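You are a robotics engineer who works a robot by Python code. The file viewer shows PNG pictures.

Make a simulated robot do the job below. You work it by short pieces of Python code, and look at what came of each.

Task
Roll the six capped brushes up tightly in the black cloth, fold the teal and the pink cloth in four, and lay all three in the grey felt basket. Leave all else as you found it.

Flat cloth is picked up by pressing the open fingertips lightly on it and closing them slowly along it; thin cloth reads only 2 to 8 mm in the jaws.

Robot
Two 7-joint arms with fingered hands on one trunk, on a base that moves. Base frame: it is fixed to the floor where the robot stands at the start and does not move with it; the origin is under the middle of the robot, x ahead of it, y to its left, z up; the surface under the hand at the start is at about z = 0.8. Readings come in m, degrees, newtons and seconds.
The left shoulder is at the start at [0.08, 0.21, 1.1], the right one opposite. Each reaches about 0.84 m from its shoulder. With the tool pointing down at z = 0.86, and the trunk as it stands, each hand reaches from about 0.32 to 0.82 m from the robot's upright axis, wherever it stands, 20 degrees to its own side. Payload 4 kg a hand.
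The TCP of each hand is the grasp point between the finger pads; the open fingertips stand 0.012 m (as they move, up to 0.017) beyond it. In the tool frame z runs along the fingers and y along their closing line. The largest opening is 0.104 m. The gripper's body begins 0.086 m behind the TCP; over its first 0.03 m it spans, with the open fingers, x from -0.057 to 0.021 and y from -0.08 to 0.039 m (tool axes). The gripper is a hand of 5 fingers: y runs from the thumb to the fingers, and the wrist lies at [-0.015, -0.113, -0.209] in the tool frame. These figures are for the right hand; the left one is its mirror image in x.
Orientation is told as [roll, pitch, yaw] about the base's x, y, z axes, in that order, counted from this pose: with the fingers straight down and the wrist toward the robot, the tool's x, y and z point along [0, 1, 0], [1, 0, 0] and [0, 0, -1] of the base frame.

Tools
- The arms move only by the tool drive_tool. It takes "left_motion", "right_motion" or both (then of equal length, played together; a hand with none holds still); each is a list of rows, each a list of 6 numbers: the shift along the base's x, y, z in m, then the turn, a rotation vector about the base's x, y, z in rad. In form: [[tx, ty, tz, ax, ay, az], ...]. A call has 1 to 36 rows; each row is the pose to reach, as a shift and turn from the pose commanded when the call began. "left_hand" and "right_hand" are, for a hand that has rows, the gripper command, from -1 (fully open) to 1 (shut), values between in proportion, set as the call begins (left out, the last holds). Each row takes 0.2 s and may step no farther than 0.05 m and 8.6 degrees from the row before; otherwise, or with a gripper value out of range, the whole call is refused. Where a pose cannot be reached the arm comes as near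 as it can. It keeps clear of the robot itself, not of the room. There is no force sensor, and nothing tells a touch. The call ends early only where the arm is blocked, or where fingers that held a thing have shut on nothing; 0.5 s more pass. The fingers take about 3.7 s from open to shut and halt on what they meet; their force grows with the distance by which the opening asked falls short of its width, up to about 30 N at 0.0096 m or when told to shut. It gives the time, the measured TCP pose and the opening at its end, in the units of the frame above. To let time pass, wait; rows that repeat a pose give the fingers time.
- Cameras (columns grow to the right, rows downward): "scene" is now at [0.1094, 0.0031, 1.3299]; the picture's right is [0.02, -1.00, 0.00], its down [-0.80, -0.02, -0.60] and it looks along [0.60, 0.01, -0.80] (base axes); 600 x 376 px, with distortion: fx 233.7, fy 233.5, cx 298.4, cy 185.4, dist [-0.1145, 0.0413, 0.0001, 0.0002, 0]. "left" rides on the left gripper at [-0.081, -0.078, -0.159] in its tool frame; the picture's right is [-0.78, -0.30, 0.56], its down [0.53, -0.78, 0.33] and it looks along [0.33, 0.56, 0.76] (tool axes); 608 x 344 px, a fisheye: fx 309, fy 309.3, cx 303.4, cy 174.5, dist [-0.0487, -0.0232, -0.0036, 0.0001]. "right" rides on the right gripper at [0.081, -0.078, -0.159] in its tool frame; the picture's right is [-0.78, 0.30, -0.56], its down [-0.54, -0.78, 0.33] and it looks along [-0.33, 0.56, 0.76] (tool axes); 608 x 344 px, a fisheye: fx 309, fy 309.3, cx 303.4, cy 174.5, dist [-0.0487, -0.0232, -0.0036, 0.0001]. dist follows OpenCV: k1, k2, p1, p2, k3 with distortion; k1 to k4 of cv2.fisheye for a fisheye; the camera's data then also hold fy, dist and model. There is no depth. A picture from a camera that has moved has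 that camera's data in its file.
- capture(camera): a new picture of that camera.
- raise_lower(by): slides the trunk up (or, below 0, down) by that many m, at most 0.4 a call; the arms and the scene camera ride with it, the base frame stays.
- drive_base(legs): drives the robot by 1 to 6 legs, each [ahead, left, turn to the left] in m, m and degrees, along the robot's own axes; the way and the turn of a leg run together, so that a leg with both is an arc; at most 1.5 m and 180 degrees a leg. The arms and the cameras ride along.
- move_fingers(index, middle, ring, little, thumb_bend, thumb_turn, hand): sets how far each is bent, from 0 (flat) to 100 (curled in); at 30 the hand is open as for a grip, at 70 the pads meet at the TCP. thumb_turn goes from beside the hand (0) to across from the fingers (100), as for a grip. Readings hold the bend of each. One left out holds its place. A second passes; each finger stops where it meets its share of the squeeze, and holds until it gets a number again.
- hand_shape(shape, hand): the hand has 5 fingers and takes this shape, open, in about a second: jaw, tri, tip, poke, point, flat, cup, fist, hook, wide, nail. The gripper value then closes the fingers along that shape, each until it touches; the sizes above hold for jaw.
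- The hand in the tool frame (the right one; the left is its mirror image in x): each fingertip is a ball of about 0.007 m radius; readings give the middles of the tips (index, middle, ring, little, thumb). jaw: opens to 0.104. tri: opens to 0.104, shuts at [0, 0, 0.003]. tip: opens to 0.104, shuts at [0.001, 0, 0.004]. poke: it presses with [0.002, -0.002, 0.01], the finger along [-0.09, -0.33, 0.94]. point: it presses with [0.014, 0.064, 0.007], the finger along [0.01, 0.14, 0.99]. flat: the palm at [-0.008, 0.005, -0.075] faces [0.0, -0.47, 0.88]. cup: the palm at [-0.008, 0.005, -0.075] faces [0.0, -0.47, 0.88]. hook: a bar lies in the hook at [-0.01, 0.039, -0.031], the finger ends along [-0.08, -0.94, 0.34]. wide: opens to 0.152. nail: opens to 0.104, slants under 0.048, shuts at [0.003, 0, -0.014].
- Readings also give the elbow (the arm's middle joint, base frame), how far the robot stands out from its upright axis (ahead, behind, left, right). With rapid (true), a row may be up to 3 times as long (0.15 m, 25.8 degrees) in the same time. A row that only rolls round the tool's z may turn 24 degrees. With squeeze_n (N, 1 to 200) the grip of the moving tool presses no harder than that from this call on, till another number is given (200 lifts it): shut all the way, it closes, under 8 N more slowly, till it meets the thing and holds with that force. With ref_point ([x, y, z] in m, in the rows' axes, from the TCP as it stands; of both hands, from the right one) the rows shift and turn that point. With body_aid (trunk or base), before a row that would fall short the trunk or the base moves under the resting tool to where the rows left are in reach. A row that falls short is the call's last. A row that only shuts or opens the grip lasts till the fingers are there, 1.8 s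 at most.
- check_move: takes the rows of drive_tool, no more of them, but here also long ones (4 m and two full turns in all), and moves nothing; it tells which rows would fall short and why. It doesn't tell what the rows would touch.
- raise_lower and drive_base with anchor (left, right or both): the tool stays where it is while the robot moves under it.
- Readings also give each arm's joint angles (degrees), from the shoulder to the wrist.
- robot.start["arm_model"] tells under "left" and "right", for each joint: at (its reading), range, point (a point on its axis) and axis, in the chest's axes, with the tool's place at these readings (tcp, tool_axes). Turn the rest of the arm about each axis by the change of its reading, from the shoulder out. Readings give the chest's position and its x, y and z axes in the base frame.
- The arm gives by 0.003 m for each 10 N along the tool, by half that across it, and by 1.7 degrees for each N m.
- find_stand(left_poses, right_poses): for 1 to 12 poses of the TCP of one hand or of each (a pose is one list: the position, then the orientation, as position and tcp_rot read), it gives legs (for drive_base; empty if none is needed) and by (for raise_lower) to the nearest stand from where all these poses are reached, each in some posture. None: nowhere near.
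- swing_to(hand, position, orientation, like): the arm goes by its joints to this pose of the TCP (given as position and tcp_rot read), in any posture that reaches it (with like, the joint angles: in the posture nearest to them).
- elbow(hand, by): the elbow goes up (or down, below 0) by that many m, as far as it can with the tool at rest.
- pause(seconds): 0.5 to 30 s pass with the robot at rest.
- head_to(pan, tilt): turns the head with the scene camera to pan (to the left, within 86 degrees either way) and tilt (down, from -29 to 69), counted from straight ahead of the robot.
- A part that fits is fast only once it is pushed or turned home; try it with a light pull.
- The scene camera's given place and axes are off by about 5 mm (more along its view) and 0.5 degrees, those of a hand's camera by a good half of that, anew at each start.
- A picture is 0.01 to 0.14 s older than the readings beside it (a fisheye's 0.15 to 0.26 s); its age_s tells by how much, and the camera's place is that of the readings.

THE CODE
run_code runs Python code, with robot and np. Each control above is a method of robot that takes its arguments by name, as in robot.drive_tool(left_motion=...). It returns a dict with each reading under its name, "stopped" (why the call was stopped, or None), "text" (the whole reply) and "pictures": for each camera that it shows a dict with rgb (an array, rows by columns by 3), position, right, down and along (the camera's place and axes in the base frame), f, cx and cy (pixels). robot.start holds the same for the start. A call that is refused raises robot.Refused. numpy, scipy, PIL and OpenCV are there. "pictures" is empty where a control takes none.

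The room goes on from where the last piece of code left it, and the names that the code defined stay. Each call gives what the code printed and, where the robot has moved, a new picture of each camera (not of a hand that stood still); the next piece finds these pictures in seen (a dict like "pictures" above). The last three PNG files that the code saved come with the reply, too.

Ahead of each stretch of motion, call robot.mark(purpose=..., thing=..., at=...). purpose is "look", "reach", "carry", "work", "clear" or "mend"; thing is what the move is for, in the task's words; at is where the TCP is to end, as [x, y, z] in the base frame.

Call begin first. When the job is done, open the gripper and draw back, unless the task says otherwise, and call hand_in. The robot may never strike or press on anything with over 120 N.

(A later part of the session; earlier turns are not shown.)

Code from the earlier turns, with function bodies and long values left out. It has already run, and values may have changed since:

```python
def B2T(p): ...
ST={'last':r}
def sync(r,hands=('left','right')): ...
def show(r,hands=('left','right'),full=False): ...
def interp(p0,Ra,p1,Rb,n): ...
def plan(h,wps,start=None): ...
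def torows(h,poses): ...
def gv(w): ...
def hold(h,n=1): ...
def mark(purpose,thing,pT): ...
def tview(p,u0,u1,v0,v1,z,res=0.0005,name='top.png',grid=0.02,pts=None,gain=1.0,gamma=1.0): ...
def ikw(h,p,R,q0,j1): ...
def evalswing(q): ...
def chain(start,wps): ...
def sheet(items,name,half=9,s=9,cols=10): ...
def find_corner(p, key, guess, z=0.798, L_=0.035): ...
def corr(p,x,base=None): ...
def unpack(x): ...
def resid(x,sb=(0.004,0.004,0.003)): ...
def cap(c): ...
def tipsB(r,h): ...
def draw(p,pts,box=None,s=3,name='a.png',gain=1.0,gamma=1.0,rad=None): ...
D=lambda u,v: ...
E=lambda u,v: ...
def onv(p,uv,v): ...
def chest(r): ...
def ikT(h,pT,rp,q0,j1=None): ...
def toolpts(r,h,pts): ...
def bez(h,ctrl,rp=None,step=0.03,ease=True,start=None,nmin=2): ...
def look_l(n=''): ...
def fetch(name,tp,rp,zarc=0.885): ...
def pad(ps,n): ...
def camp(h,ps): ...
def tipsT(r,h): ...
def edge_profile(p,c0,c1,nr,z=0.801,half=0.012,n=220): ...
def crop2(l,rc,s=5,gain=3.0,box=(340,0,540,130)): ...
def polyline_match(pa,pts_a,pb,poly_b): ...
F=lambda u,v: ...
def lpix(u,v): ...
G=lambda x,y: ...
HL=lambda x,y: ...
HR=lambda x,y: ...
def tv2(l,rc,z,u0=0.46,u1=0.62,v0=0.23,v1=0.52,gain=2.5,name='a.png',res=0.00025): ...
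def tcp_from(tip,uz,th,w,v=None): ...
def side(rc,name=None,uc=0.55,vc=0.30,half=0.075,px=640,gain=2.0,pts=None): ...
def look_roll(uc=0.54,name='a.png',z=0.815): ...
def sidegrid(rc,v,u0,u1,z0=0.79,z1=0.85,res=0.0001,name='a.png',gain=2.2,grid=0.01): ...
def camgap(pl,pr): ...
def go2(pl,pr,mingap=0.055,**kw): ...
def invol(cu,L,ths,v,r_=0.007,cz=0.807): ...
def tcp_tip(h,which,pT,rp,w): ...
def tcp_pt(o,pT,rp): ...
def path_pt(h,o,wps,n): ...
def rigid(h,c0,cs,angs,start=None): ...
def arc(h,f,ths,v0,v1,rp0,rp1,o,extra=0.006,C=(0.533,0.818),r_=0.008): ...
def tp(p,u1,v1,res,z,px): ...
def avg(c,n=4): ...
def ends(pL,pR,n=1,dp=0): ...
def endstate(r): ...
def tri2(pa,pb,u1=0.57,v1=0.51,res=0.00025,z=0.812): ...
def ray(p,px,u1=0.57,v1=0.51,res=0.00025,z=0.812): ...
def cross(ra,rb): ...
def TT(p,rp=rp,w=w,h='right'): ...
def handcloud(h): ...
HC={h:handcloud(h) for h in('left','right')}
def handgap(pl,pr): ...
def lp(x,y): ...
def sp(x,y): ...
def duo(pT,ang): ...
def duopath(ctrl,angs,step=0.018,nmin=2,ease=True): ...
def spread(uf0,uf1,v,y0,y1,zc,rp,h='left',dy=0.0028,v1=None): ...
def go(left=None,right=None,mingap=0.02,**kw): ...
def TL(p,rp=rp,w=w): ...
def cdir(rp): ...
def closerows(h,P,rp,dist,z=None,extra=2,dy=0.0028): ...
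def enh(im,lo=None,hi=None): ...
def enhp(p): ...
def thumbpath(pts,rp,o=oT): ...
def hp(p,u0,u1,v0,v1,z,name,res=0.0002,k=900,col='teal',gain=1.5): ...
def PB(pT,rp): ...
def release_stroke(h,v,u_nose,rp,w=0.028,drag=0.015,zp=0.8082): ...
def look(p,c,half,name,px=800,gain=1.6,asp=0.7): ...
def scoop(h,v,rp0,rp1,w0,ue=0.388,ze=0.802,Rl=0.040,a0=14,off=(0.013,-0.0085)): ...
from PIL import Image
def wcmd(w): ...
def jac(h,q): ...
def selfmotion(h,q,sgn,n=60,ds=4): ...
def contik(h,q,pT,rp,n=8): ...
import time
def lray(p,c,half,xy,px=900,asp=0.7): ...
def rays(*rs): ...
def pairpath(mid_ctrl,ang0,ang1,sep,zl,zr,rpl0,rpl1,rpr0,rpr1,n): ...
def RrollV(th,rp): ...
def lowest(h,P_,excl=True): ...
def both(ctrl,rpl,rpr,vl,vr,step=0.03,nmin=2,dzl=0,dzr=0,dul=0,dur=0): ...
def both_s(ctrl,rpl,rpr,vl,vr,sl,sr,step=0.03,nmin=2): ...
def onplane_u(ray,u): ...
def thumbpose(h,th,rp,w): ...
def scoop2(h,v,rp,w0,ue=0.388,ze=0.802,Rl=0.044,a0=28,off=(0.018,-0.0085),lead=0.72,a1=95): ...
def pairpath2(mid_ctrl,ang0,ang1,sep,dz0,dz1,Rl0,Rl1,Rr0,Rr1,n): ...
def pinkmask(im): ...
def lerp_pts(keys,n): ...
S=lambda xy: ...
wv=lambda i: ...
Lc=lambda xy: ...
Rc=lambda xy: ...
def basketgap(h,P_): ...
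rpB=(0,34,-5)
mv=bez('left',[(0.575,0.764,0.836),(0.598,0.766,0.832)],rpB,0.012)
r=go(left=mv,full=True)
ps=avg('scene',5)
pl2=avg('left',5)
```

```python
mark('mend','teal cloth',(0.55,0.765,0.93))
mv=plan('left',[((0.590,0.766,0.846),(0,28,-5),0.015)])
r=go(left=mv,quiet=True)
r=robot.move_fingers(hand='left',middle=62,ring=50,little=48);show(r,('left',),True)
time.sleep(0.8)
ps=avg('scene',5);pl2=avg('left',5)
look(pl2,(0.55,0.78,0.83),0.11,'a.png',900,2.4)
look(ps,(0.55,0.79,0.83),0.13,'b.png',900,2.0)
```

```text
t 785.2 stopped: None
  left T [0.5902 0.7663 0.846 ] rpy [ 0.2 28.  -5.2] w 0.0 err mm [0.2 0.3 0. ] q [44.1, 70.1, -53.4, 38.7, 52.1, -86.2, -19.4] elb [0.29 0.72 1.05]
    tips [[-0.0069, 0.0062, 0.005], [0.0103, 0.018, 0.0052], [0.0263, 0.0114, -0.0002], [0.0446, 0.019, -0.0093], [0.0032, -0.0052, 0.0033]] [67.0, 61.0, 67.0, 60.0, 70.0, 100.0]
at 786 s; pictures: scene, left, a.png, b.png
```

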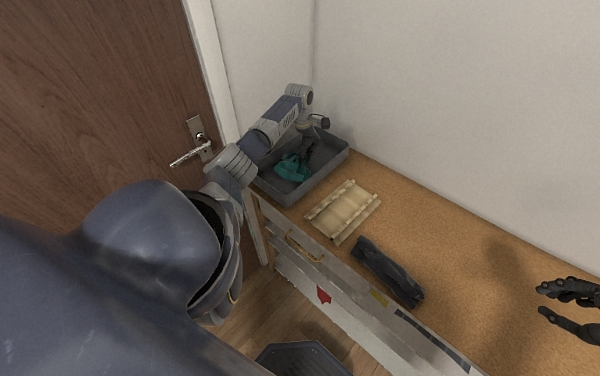

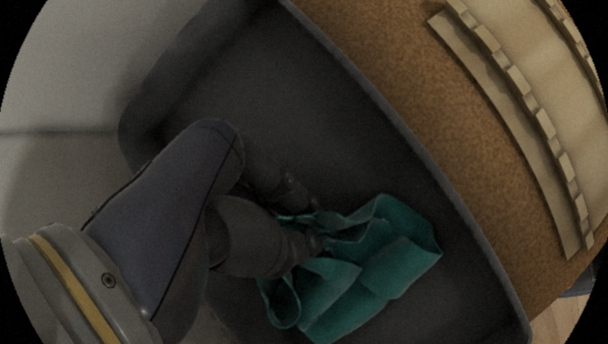

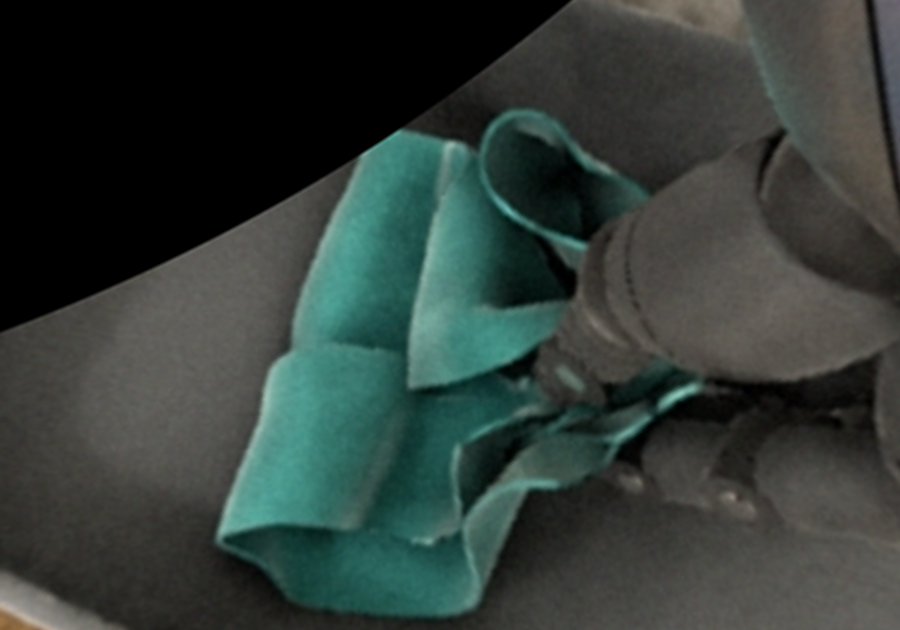

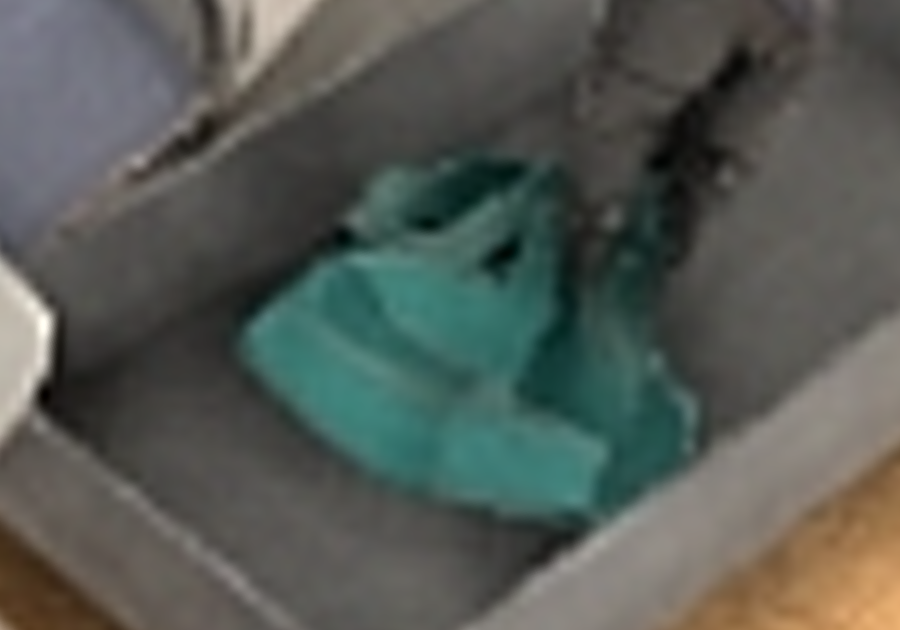

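```python
mv=bez('left',[(0.575,0.766,0.89),(0.54,0.768,0.94),(0.515,0.768,0.965)],(0,10,-8),0.022)
c=robot.check_move(left_motion=torows('left',mv))['text'].split('\n')[0];print(c,len(mv));assert c.startswith('every')
r=go(left=mv,full=True);print(r['stands out'])
time.sleep(1.2)
ps=avg('scene',5);pl2=avg('left',5)
look(pl2,(0.515,0.78,0.90),0.11,'a.png',900,2.4)
look(ps,(0.52,0.79,0.88),0.13,'b.png',900,2.0)
```

```text
every row is in reach 9
t 788.3 stopped: None
  left T [0.5144 0.7681 0.9654] rpy [-0.1 10.  -7.8] w 0.0 err mm [-0.6  0.1  0.4] q [66.7, 64.0, -45.2, 80.1, 58.0, -97.2, -15.1] elb [0.2  0.76 1.02]
    tips [[-0.0069, 0.0062, 0.005], [0.0103, 0.018, 0.0052], [0.0266, 0.033, 0.0002], [0.0426, 0.0379, -0.0126], [0.0036, -0.0048, 0.0031]] [67.0, 61.0, 50.0, 48.0, 71.0, 100.0]
[0.56, 0.27, 0.53, 0.38]
at 790 s; pictures: scene, left, a.png, b.png
```

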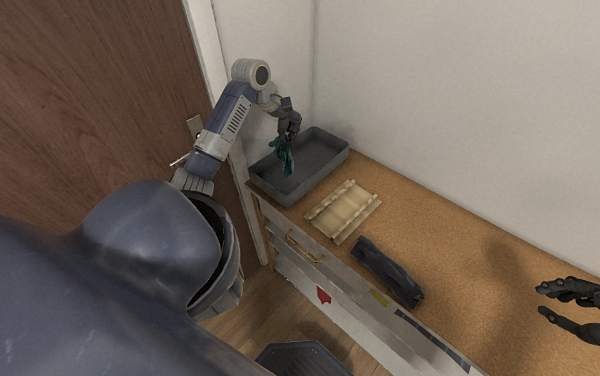

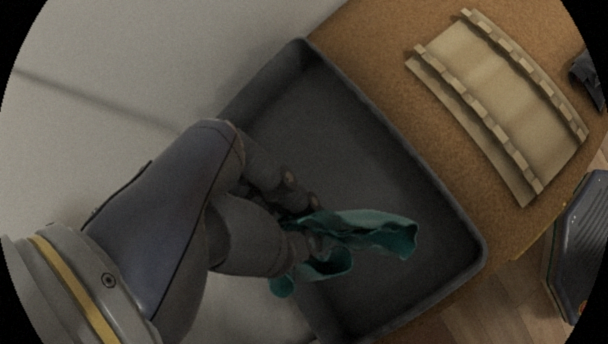

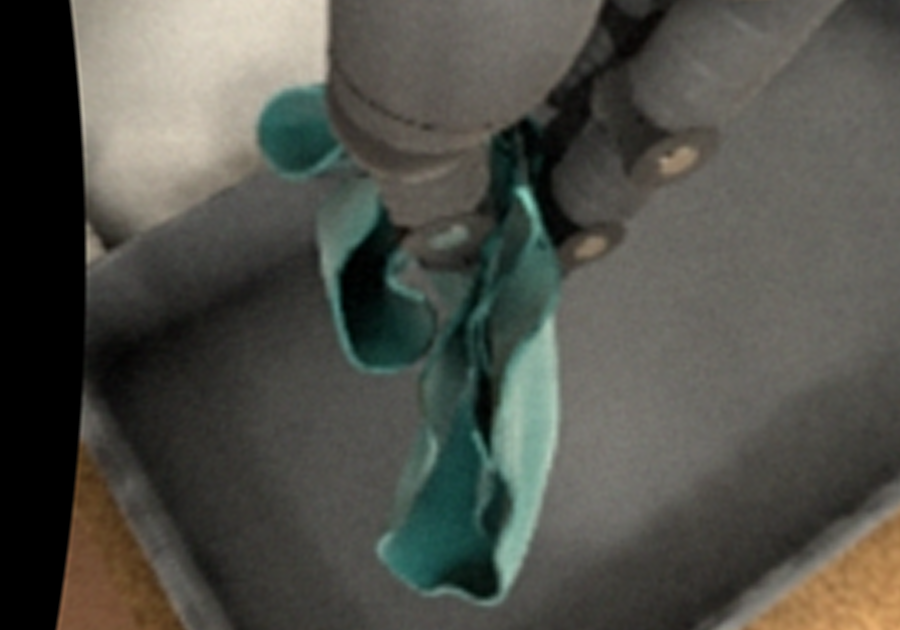

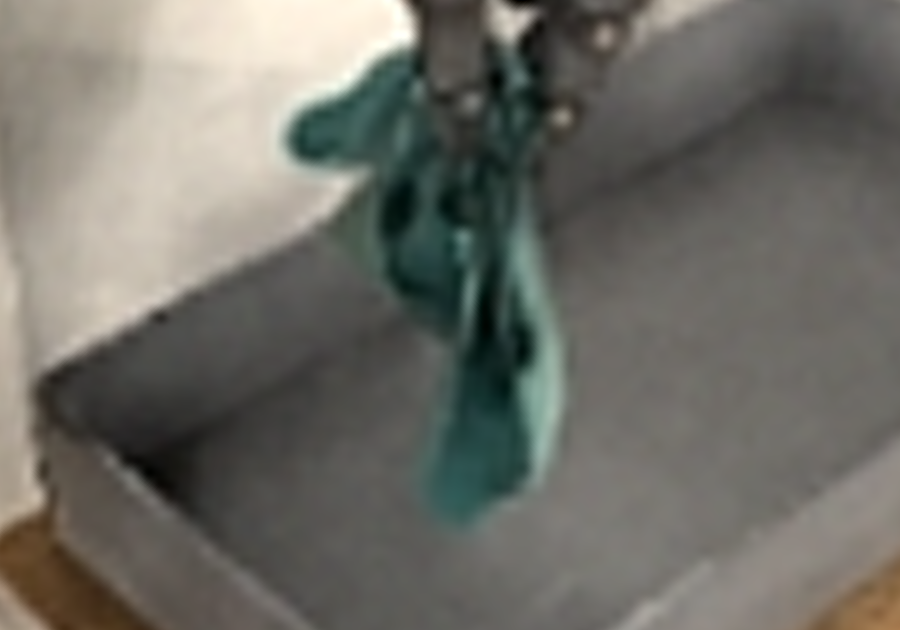

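```python
Lc=lambda xy:lray(pl2,(0.515,0.78,0.90),0.11,xy);S=lambda xy:lray(ps,(0.52,0.79,0.88),0.13,xy)
print('F',rays(Lc((450,595)),S((455,525))))
print('crease end A',rays(Lc((262,135)),S((285,135))))
print('crease end B',rays(Lc((385,372)),S((410,295))))
tview(pl2,0.42,0.62,0.68,0.90,0.87,0.0003,'a.png',0.02,gain=2.4)
print(B2T(pl2['position']),B2T(ps['position']))
```

```text
F (array([0.476 , 0.7326, 0.8673]), [0.005, 0.005])
crease end A (array([0.4964, 0.8301, 0.9342]), [0.0017, 0.0017])
crease end B (array([0.4902, 0.7716, 0.917 ]), [0.0013, 0.0013])
[0.4561 0.6958 1.1326] [0.1267 0.3633 1.4008]
at 790 s; pictures: a.png
```

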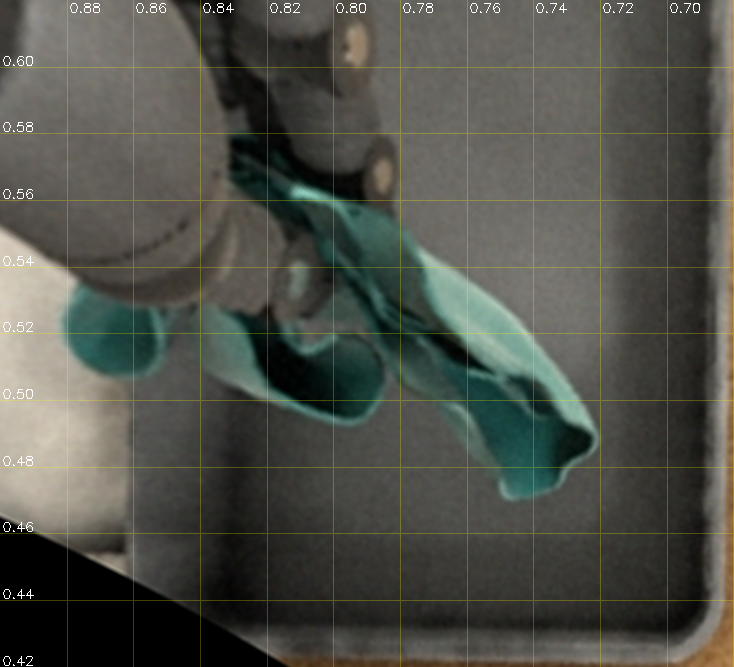

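```python
rpB=(0,25,8)
mv=bez('left',[(0.478,0.770,0.945),(0.475,0.768,0.89),(0.52,0.767,0.855),(0.563,0.766,0.836)],rpB,0.02)
c=robot.check_move(left_motion=torows('left',mv))['text'].split('\n')[0];print(c,len(mv),basketgap('left',mv));assert c.startswith('every')
mark('carry','teal cloth',(0.563,0.766,0.836))
r=go(left=mv,full=True);print(r['stands out'])
time.sleep(0.6)
ps=avg('scene',5);pl2=avg('left',5)
look(pl2,(0.52,0.78,0.82),0.11,'a.png',900,2.4)
look(ps,(0.53,0.79,0.83),0.13,'b.png',900,2.0)
tview(pl2,0.40,0.66,0.66,0.92,0.812,0.0004,'c.png',0.02,gain=2.4)
```

```text
every row is in reach 12 [(0.103, 0.955, 0.84), (0.096, 0.947, 0.839), (0.084, 0.934, 0.837), (0.07, 0.917, 0.836), (0.056, 0.898, 0.834), (0.046, 0.88, 0.832), (0.041, 0.864, 0.83), (0.041, 0.851, 0.829), (0.041, 0.84, 0.83), (0.041, 0.832, 0.832), (0.042, 0.827, 0.833), (0.042, 0.823, 0.833)]
t 792.8 stopped: None
  left T [0.5631 0.7658 0.8365] rpy [ 0.  25.3  8. ] w 0.0 err mm [ 0.1 -0.2  0.5] q [51.7, 62.6, -51.9, 53.6, 45.9, -87.9, -4.0] elb [0.26 0.73 1.01]
    tips [[-0.0069, 0.0062, 0.005], [0.0103, 0.018, 0.0052], [0.0265, 0.0342, -0.0005], [0.0426, 0.0379, -0.0126], [0.0036, -0.0048, 0.0031]] [67.0, 61.0, 50.0, 48.0, 71.0, 100.0]
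[0.61, 0.27, 0.53, 0.38]
at 793 s; pictures: scene, left, a.png, b.png, c.png
```

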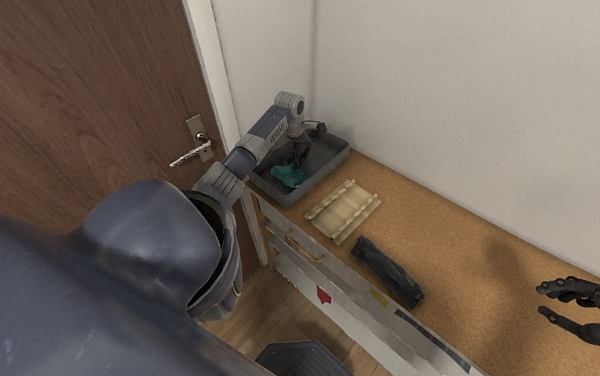

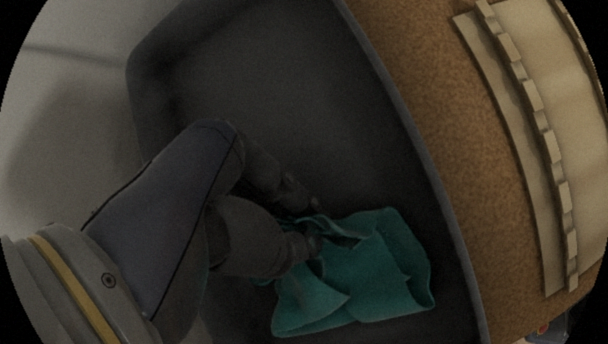

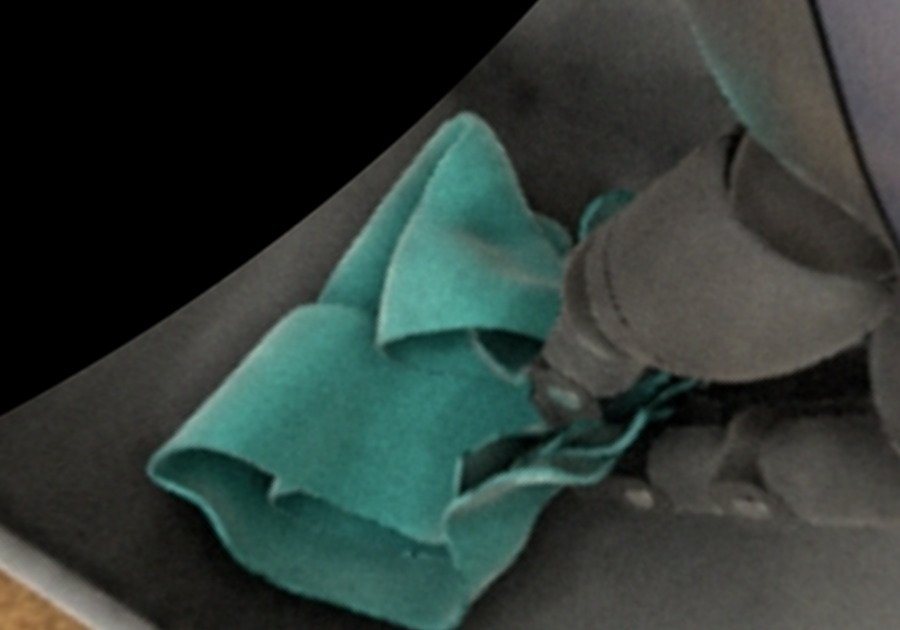

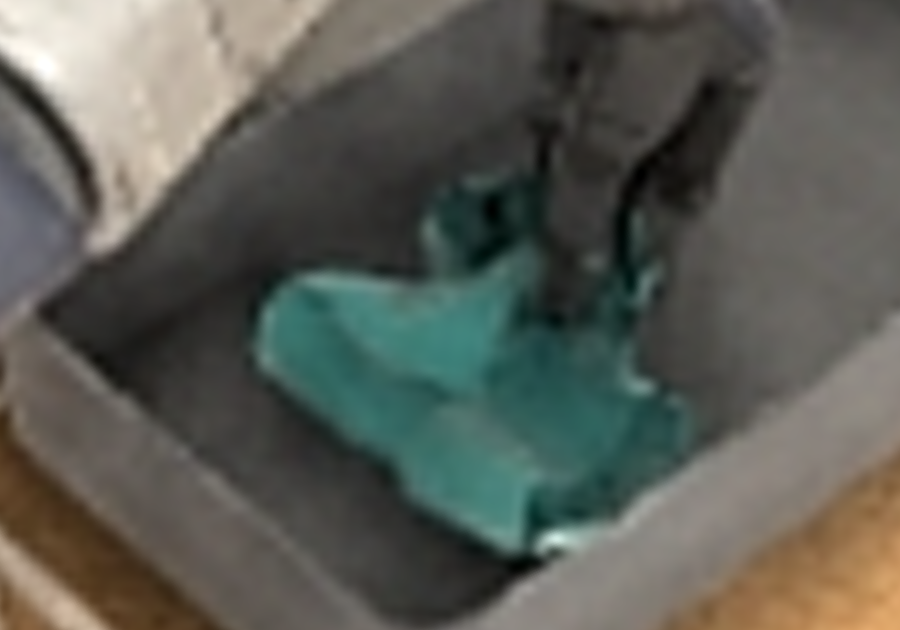

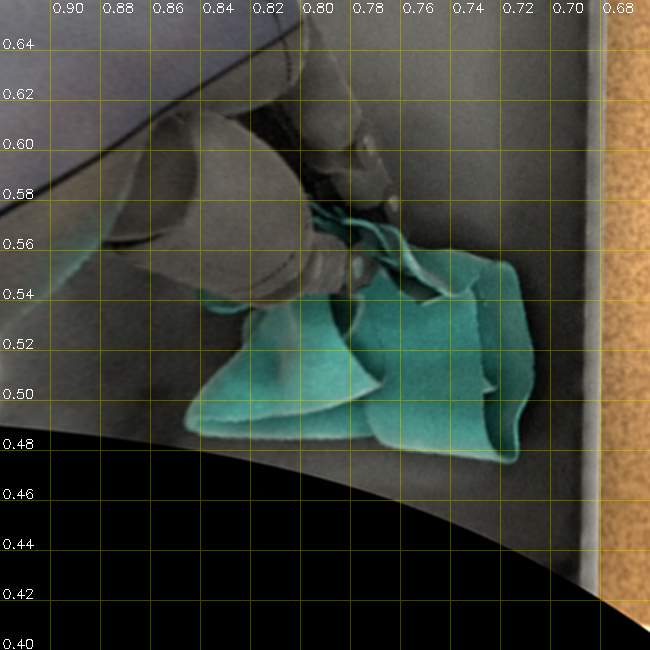

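```python
mark('clear','teal cloth',(0.62,0.775,0.88))
r=go(left=plan('left',[((0.574,0.766,0.833),(0,23,7),0.012)]),quiet=True)
t0=tipsT(r,'left')[4];print(t0)
Q=lerp_pts([(0,t0[0],0.766,0.832,23,7),(2,t0[0]+0.003,0.767,0.832,19,6),(4,t0[0]+0.012,0.769,0.831,13,4),(6,t0[0]+0.028,0.772,0.831,7,2),(8,t0[0]+0.044,0.775,0.836,2,0),(9,t0[0]+0.048,0.776,0.85,0,0),(10,t0[0]+0.046,0.776,0.872,-2,0),(11,t0[0]+0.04,0.776,0.895,-4,0)],11)
rows=[thumbpose('left',q[:3],(0,q[3],q[4]),min(0.04,0.0056*(i+1))) for i,q in enumerate(Q)]
c=robot.check_move(left_motion=torows('left',rows))['text'].split('\n')[0];print(c,basketgap('left',rows));assert c.startswith('every')
r=go(left=rows,lw=0.04,full=True);print(r['stands out'])
time.sleep(0.8)
ps=avg('scene',5);pl2=avg('left',6)
look(pl2,(0.54,0.78,0.82),0.11,'a.png',900,2.4)
look(ps,(0.53,0.79,0.83),0.13,'b.png',900,2.0)
tview(pl2,0.40,0.66,0.66,0.92,0.812,0.0004,'c.png',0.02,gain=2.4)
```

```text
[0.5676 0.7686 0.8318]
every row is in reach [(0.043, 0.82, 0.833), (0.044, 0.821, 0.832), (0.044, 0.822, 0.832), (0.044, 0.823, 0.831), (0.045, 0.825, 0.832), (0.046, 0.827, 0.832), (0.047, 0.83, 0.834), (0.047, 0.832, 0.837), (0.046, 0.845, 0.838), (0.049, 0.867, 0.838), (0.063, 0.89, 0.838)]
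t 796.2 stopped: None
  left T [0.6345 0.7758 0.9005] rpy [ 0.  -4.1 -0.1] w 0.0377 err mm [-0.9 -0.2  0.6] q [57.3, 59.2, -46.6, 64.5, 50.9, -68.1, -14.4] elb [0.23 0.73 1.  ]
    tips [[-0.0065, 0.0269, 0.0046], [0.011, 0.0273, 0.0047], [0.0291, 0.0262, 0.0001], [0.0435, 0.0292, -0.0116], [0.0004, -0.0283, 0.0026]] [54.0, 54.0, 55.0, 55.0, 56.0, 100.0]
[0.67, 0.27, 0.53, 0.38]
at 796 s; pictures: scene, left, a.png, b.png, c.png
```

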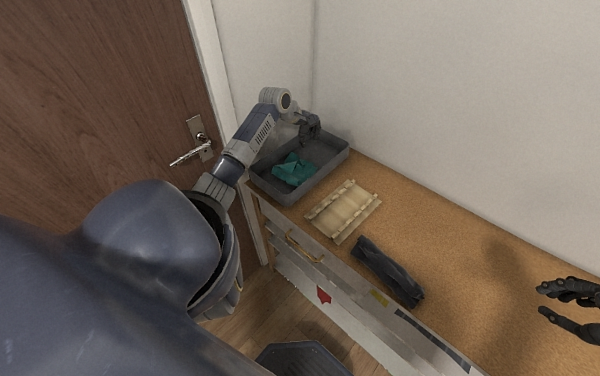

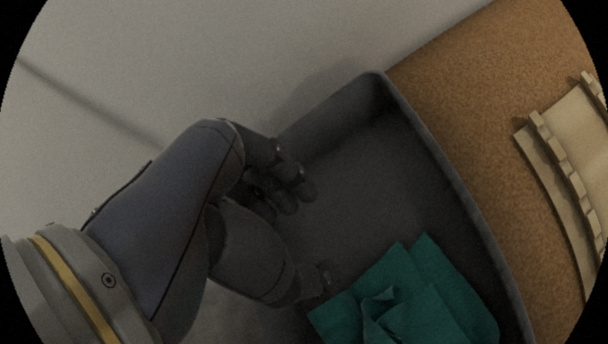

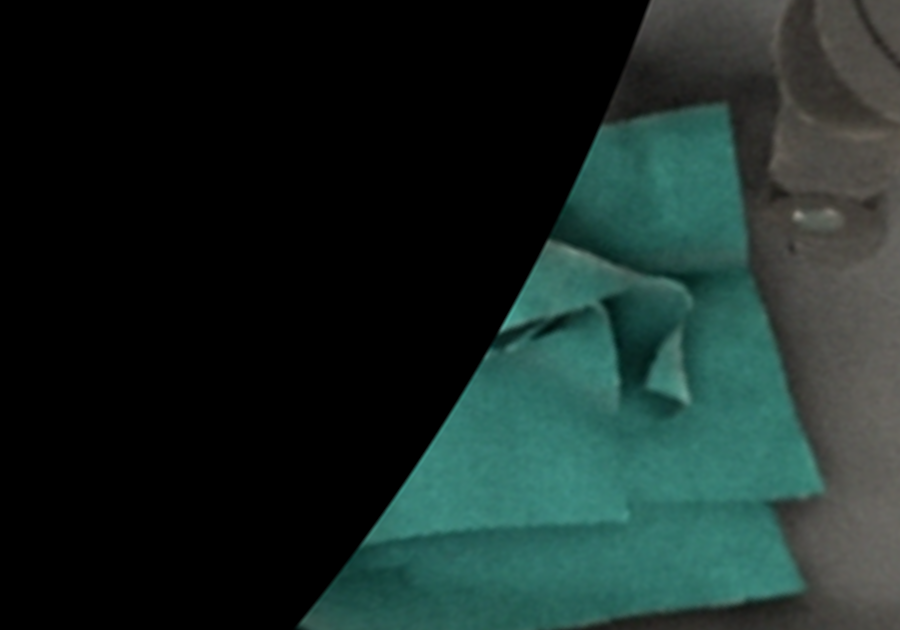

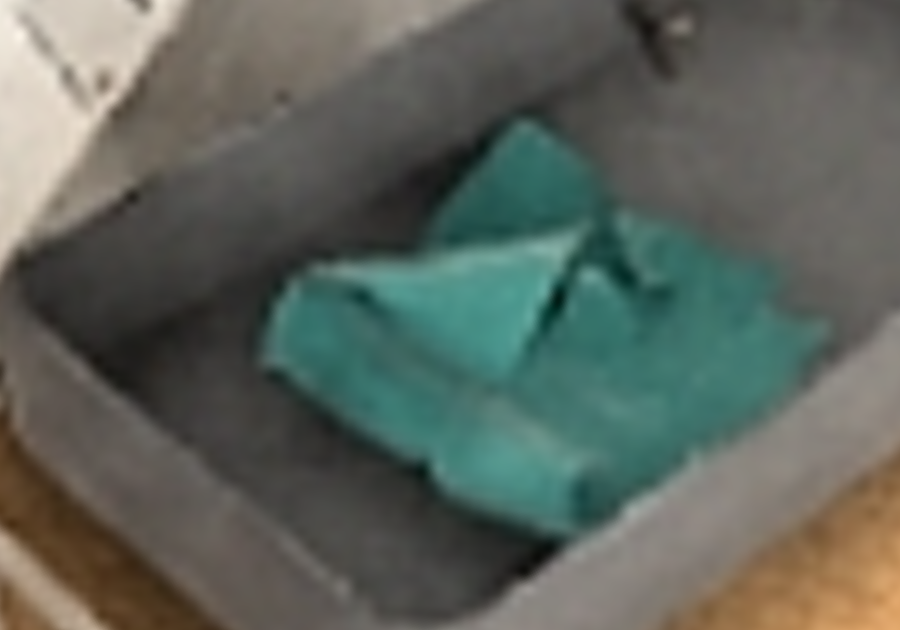

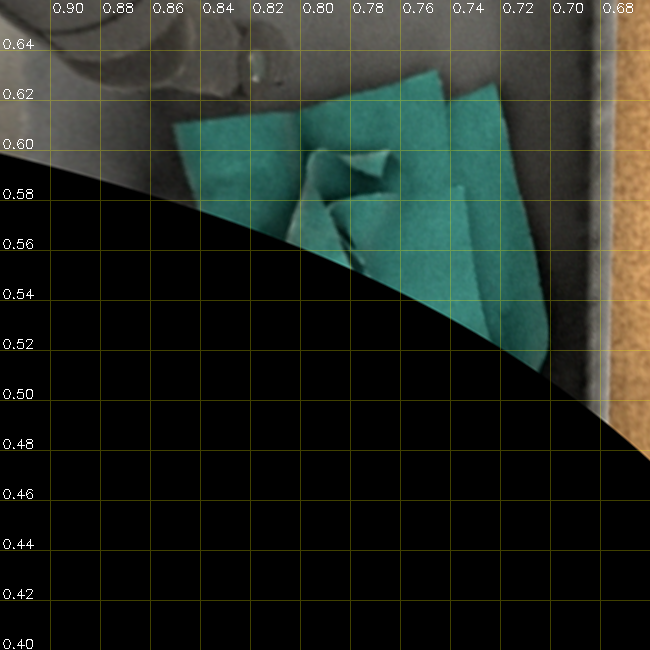

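```python
mark('mend','teal cloth',(0.53,0.775,0.89))
mv=bez('left',[(0.58,0.776,0.915),(0.525,0.775,0.905)],(0,-8,0),0.03)
c=robot.check_move(left_motion=torows('left',mv))['text'].split('\n')[0];assert c.startswith('every')
r=go(left=mv,full=True);print(r['stands out'])
ps=avg('scene',8);pl2=avg('left',8)
look(pl2,(0.55,0.785,0.82),0.095,'a.png',1000,2.6)
look(ps,(0.55,0.785,0.82),0.10,'b.png',1000,2.0)
tview(pl2,0.44,0.66,0.68,0.90,0.815,0.0003,'c.png',0.02,gain=2.6)
```

```text
t 797.7 stopped: None
  left T [0.5243 0.7745 0.9052] rpy [-0.1 -7.9 -0.3] w 0.0378 err mm [-0.7 -0.5  0.2] q [76.8, 44.7, -47.5, 90.9, 50.7, -76.3, -17.7] elb [0.14 0.72 0.94]
    tips [[-0.0065, 0.0269, 0.0046], [0.011, 0.0273, 0.0047], [0.0291, 0.0262, 0.0001], [0.0435, 0.0292, -0.0116], [0.0004, -0.0283, 0.0026]] [54.0, 54.0, 55.0, 55.0, 56.0, 100.0]
[0.56, 0.27, 0.53, 0.38]
at 798 s; pictures: scene, left, a.png, b.png, c.png
```

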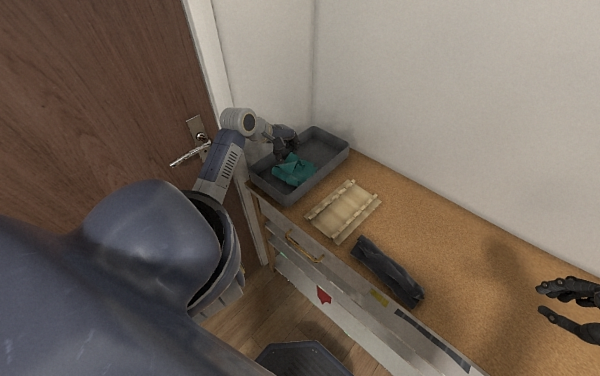

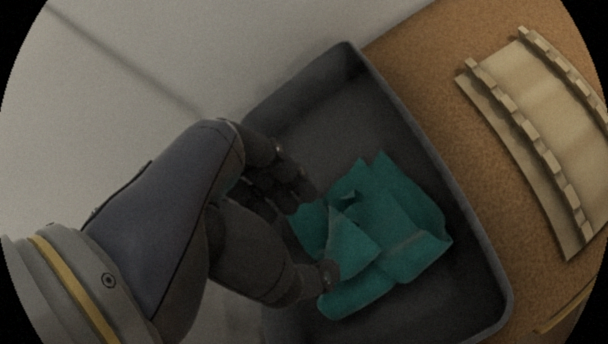

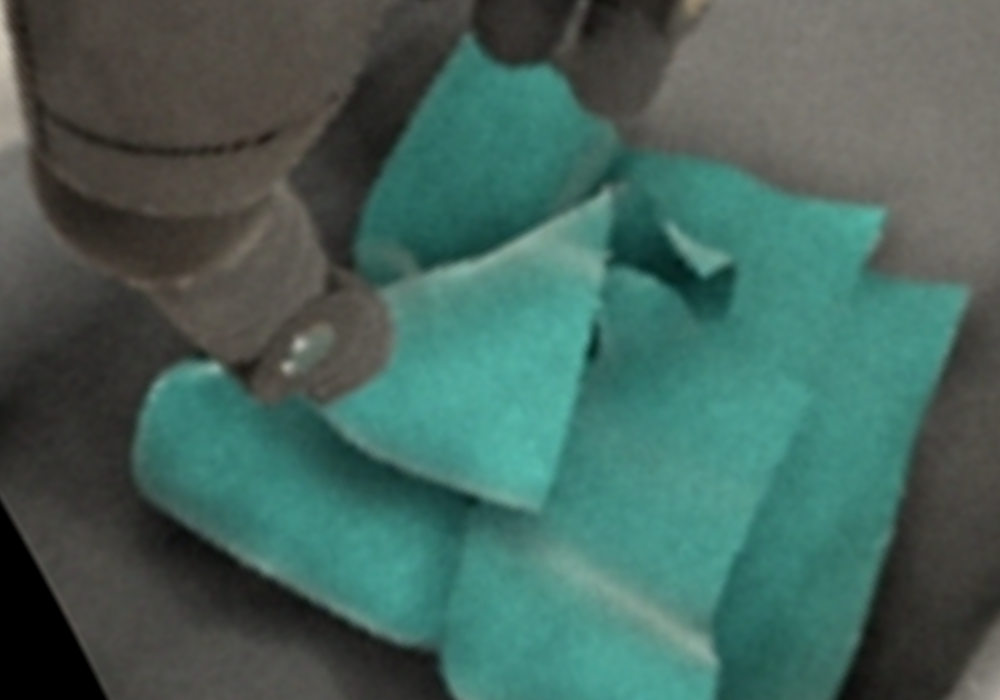

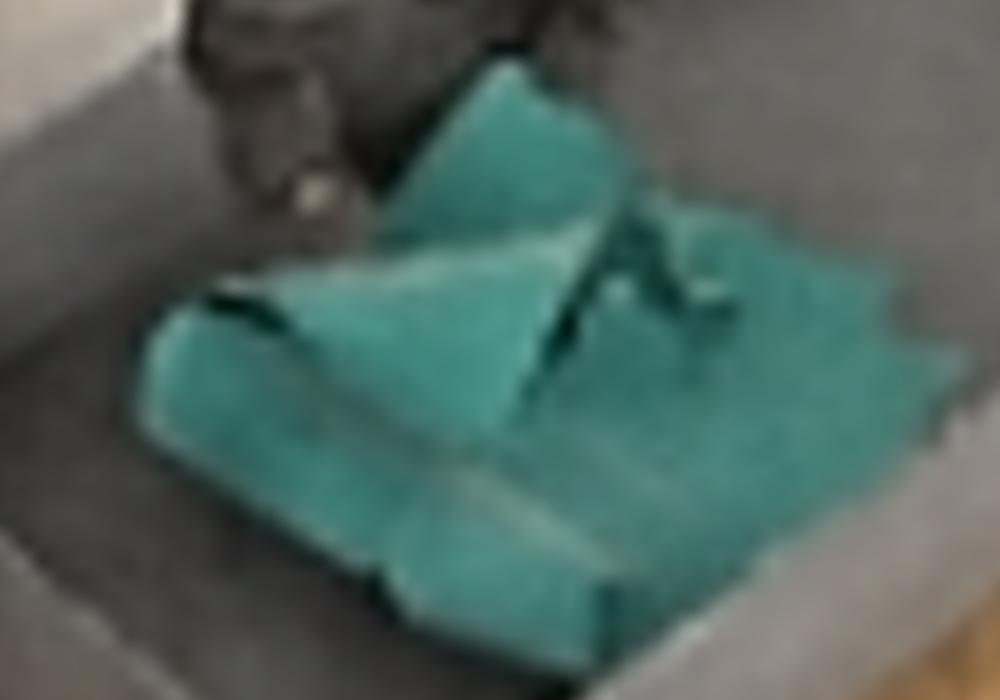

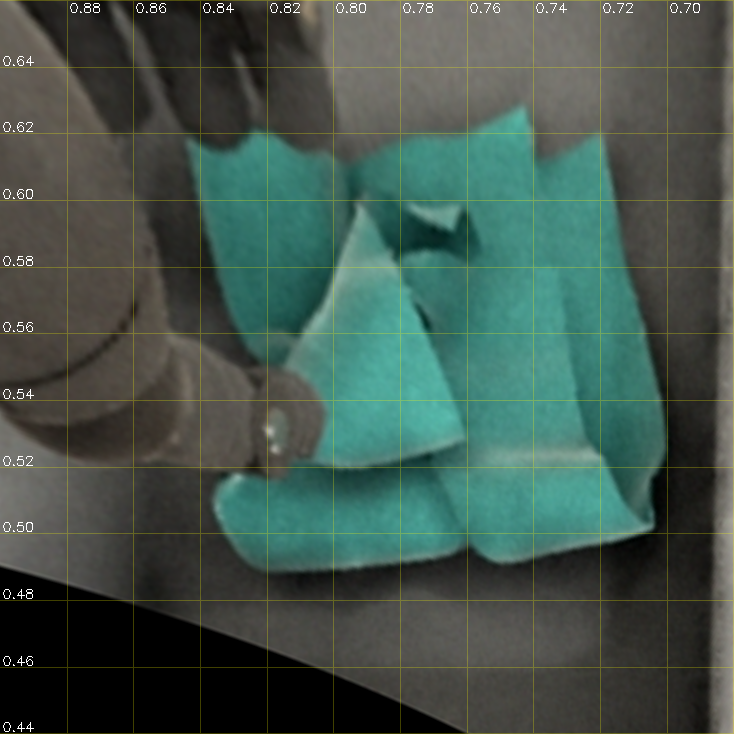

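```python
show(ST['last'])
```

```text
t 797.7 stopped: None
  left T [0.5243 0.7745 0.9052] rpy [-0.1 -7.9 -0.3] w 0.0378 err mm [-0.7 -0.5  0.2] q [76.8, 44.7, -47.5, 90.9, 50.7, -76.3, -17.7] elb [0.14 0.72 0.94]
  right T [0.5047 0.0962 0.9599] rpy [ 12.  -22.   17.6] w 0.0201 err mm [0.  0.5 0.1] q [23.0, 18.4, 2.4, 119.1, 43.9, -91.6, -20.5] elb [0.18 0.07 0.87]
at 798 s; pictures: none, as the robot has not moved
```

```python
ps=avg('scene',6);pl2=avg('left',6)
look(ps,(0.55,0.785,0.82),0.13,'a.png',px=900,gain=1.6)
look(pl2,(0.55,0.785,0.82),0.13,'b.png',px=900,gain=1.6)
Image.fromarray(np.clip(ps['rgb']*1.3,0,255).astype(np.uint8)).resize((1200,752),Image.BICUBIC).save('c.png')
```

```text
at 798 s; pictures: a.png, b.png, c.png
```

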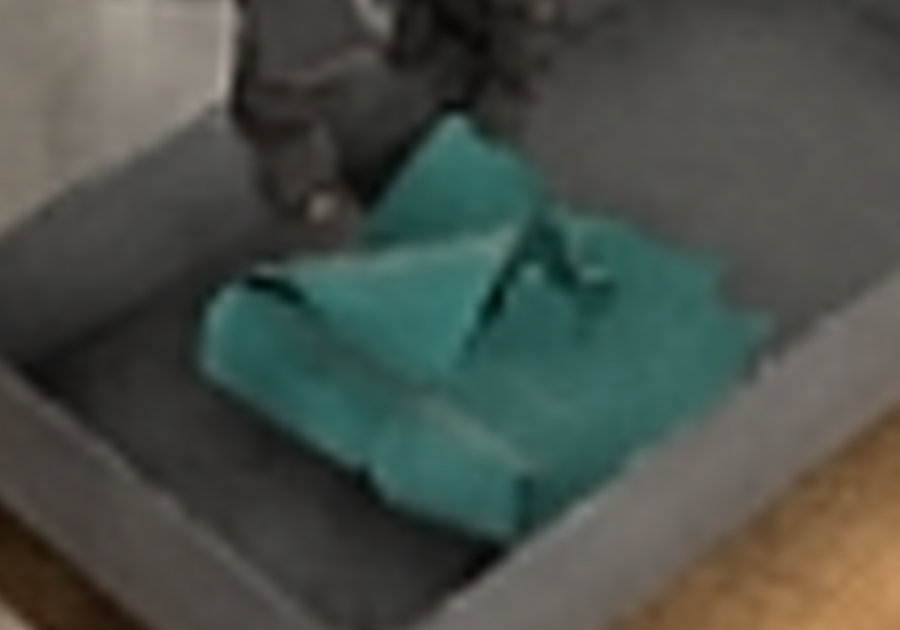

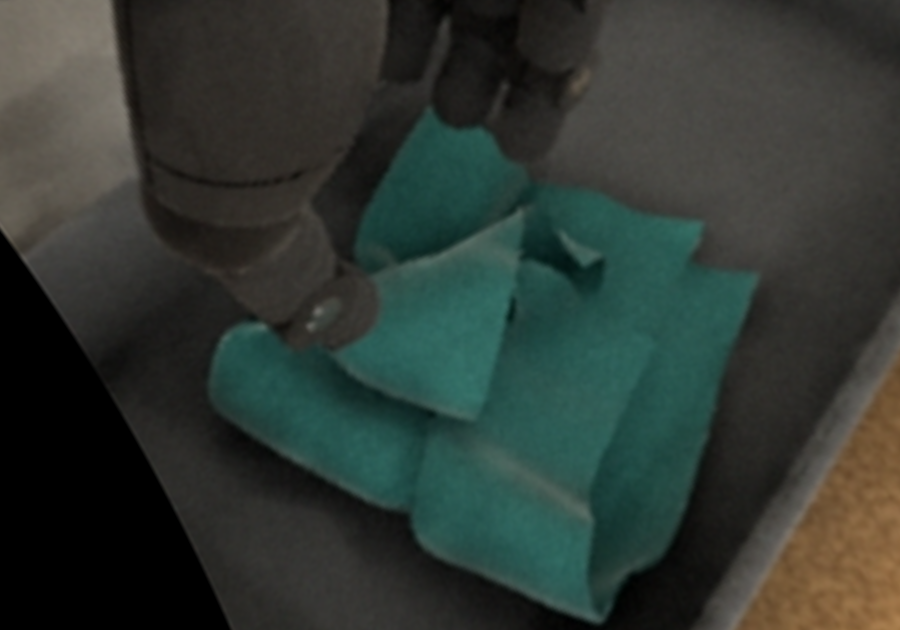

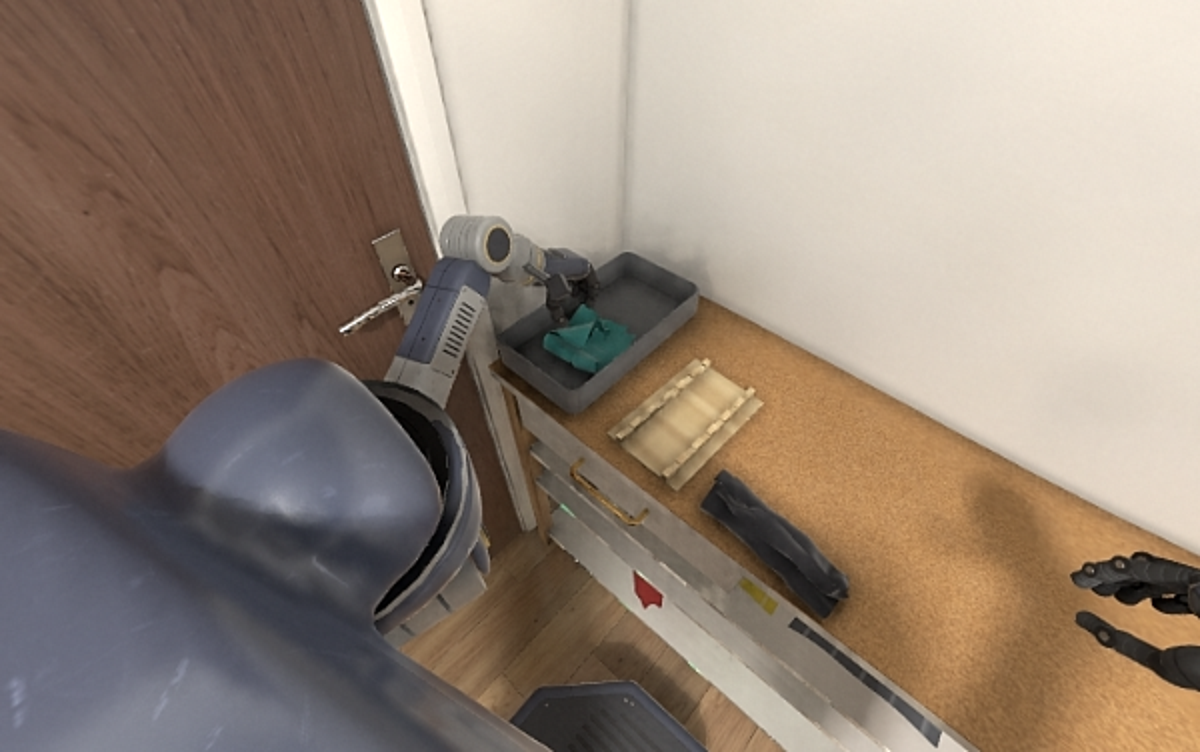

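```python
c0=(0.55,0.785,0.82)
for nm,a,b in [('B',(475,417),(455,375)),('C',(522,210),(540,200))]:
    print(nm,rays(lray(pl2,c0,0.13,a),lray(ps,c0,0.13,b)))
mark('reach','teal cloth',(0.533,0.783,0.823))
P_=bez('left',[(0.533,0.783,0.885),(0.533,0.783,0.862)],(1,-1.5,0),step=0.025)
print(basketgap('left',P_))
r=go(left=P_,lw=0.028)
pl3=avg('left',6)
look(pl3,c0,0.13,'a.png',px=900,gain=1.7)
print(tipsT(r,'left').round(4), r['stands out'])
```

```text
B (array([0.5201, 0.7543, 0.838 ]), [0.0009, 0.0009])
C (array([0.5759, 0.7772, 0.8505]), [0.0027, 0.0027])
[(0.057, 0.882, 0.84), (0.044, 0.865, 0.842), (0.039, 0.853, 0.841)]
t 798.7 stopped: None
  left T [0.5326 0.783  0.8615] rpy [ 0.9 -1.5  0. ] w 0.0268 err mm [-0.4  0.  -0.5] q [73.2, 45.5, -49.5, 83.2, 47.1, -75.1, -18.4] elb [0.15 0.72 0.94]
[[0.5536 0.777  0.8576]
 [0.5541 0.7947 0.8582]
 [0.5543 0.8116 0.8628]
 [0.5563 0.8262 0.8745]
 [0.5101 0.7832 0.858 ]] [0.56, 0.27, 0.54, 0.38]
at 799 s; pictures: scene, left, a.png
```

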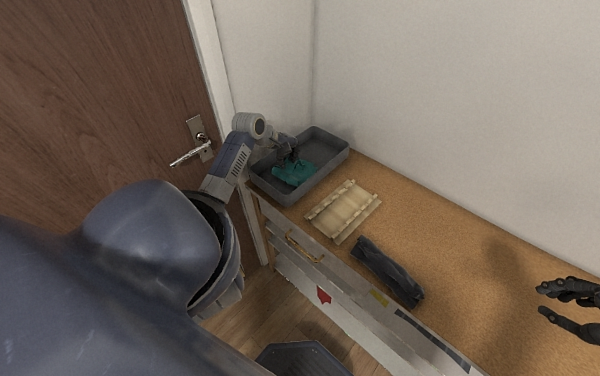

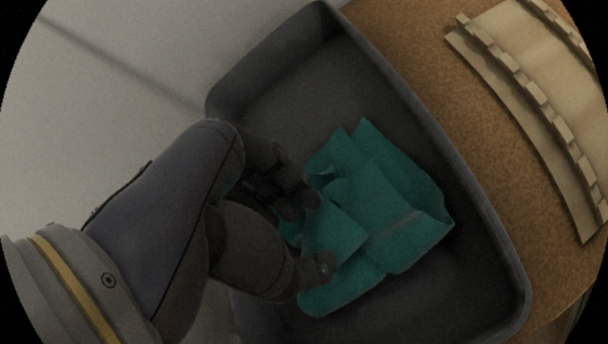

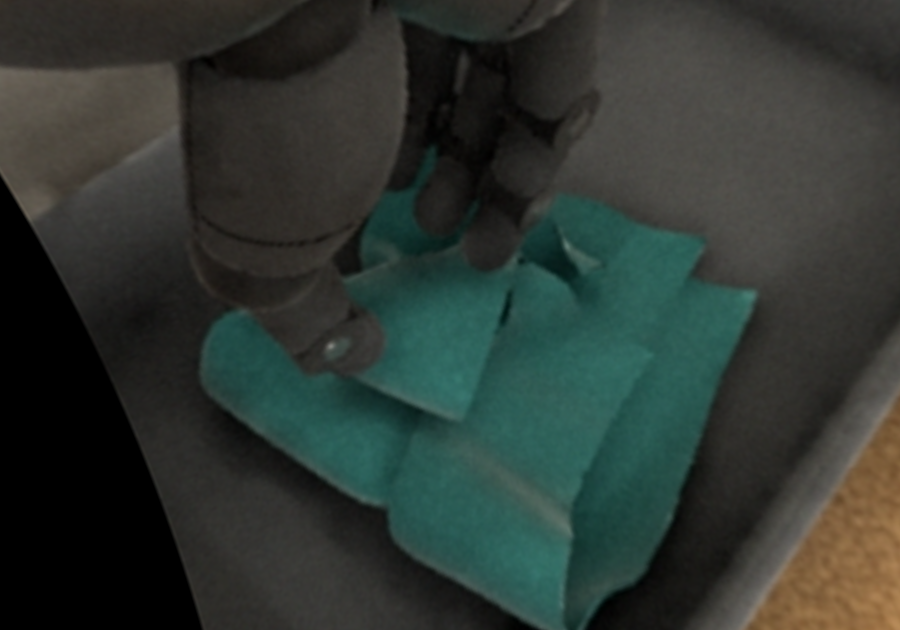

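```python
for nm,a,b,c in [('B',(475,417),(463,419),(455,375)),('outerU',(653,338),(651,353),None),('innerL',(702,223),(703,238),(724,264)),('outerL',(757,273),(754,292),(770,316)),('curl',(603,260),(600,265),(610,275)),('ridge',(589,517),(571,535),(527,478)),('notch',(412,512),(388,507),(368,472)),('foldR',(600,622),(570,640),(512,540))]:
    print(nm,rays(lray(pl2,c0,0.13,a),lray(pl3,c0,0.13,b)), rays(lray(pl2,c0,0.13,a),lray(pl3,c0,0.13,b),lray(ps,c0,0.13,c)) if c else '')
tview(pl3,0.46,0.66,0.68,0.88,0.833,res=0.00025,name='a.png',gain=1.8)
```

```text
B (array([0.5242, 0.758 , 0.8271]), [0.0002, 0.0002]) (array([0.5203, 0.7547, 0.8377]), [0.0008, 0.0003, 0.001])
outerU (array([0.5526, 0.7272, 0.8582]), [0.0001, 0.0001]) 
innerL (array([0.5673, 0.7294, 0.8843]), [0.001, 0.001]) (array([0.6229, 0.7432, 0.8198]), [0.0013, 0.0012, 0.0004])
outerL (array([0.5919, 0.718 , 0.8482]), [0.0014, 0.0014]) (array([0.6186, 0.7215, 0.8159]), [0.0014, 0.0014, 0.0002])
curl (array([0.5355, 0.7371, 0.8996]), [0.0, 0.0]) (array([0.5887, 0.7587, 0.8268]), [0.0013, 0.0015, 0.0007])
ridge (array([0.5168, 0.719 , 0.8304]), [0.0, 0.0]) (array([0.5172, 0.7199, 0.8267]), [0.0012, 0.001, 0.0022])
notch (array([0.4955, 0.7575, 0.8218]), [0.0009, 0.0009]) (array([0.4972, 0.7611, 0.8119]), [0.0019, 0.0009, 0.0023])
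foldR (array([0.5032, 0.7054, 0.8099]), [0.0008, 0.0008]) (array([0.4967, 0.7054, 0.8292]), [0.0016, 0.0016, 0.0024])
at 799 s; pictures: a.png
```

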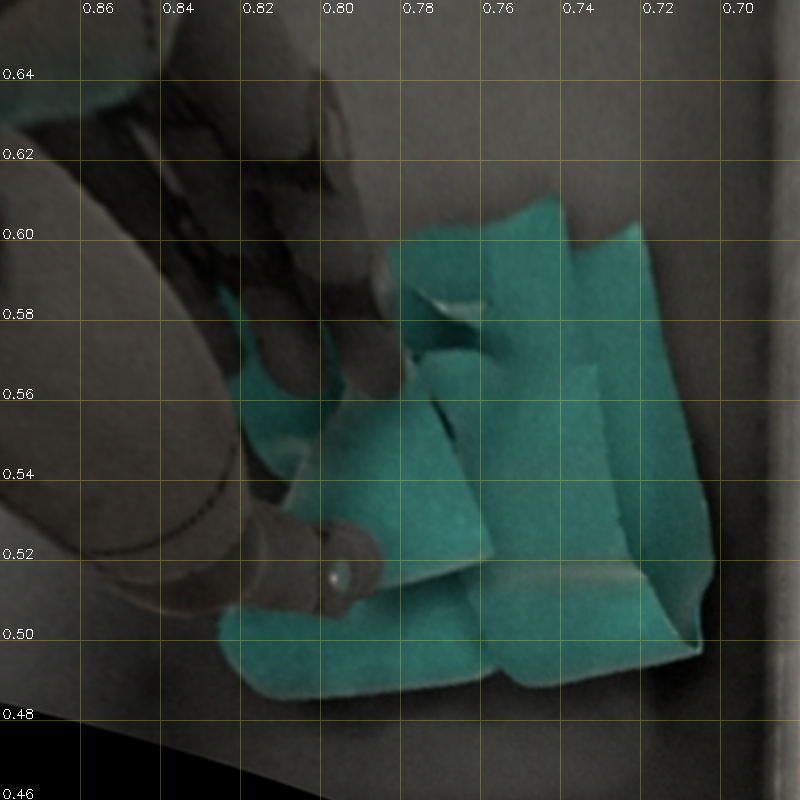

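```python
P_=plan('left',[((0.528,0.778,0.842),None,0.022),((0.528,0.778,0.826),None,0.009)])
r=go(left=P_)
pl4=avg('left',6)
look(pl4,(0.535,0.775,0.825),0.08,'a.png',px=900,gain=1.9)
print(tipsT(r,'left').round(4), r['stands out'])
```

```text
t 799.5 stopped: None
  left T [0.5275 0.7774 0.8264] rpy [ 0.9 -1.5  0. ] w 0.0267 err mm [-0.5 -0.6  0.4] q [75.1, 41.0, -52.2, 82.6, 45.3, -70.9, -20.6] elb [0.14 0.7  0.93]
[[0.5485 0.7713 0.8225]
 [0.549  0.789  0.8231]
 [0.5491 0.8059 0.8277]
 [0.5511 0.8206 0.8394]
 [0.5049 0.7775 0.8229]] [0.56, 0.27, 0.53, 0.38]
at 800 s; pictures: scene, left, a.png
```

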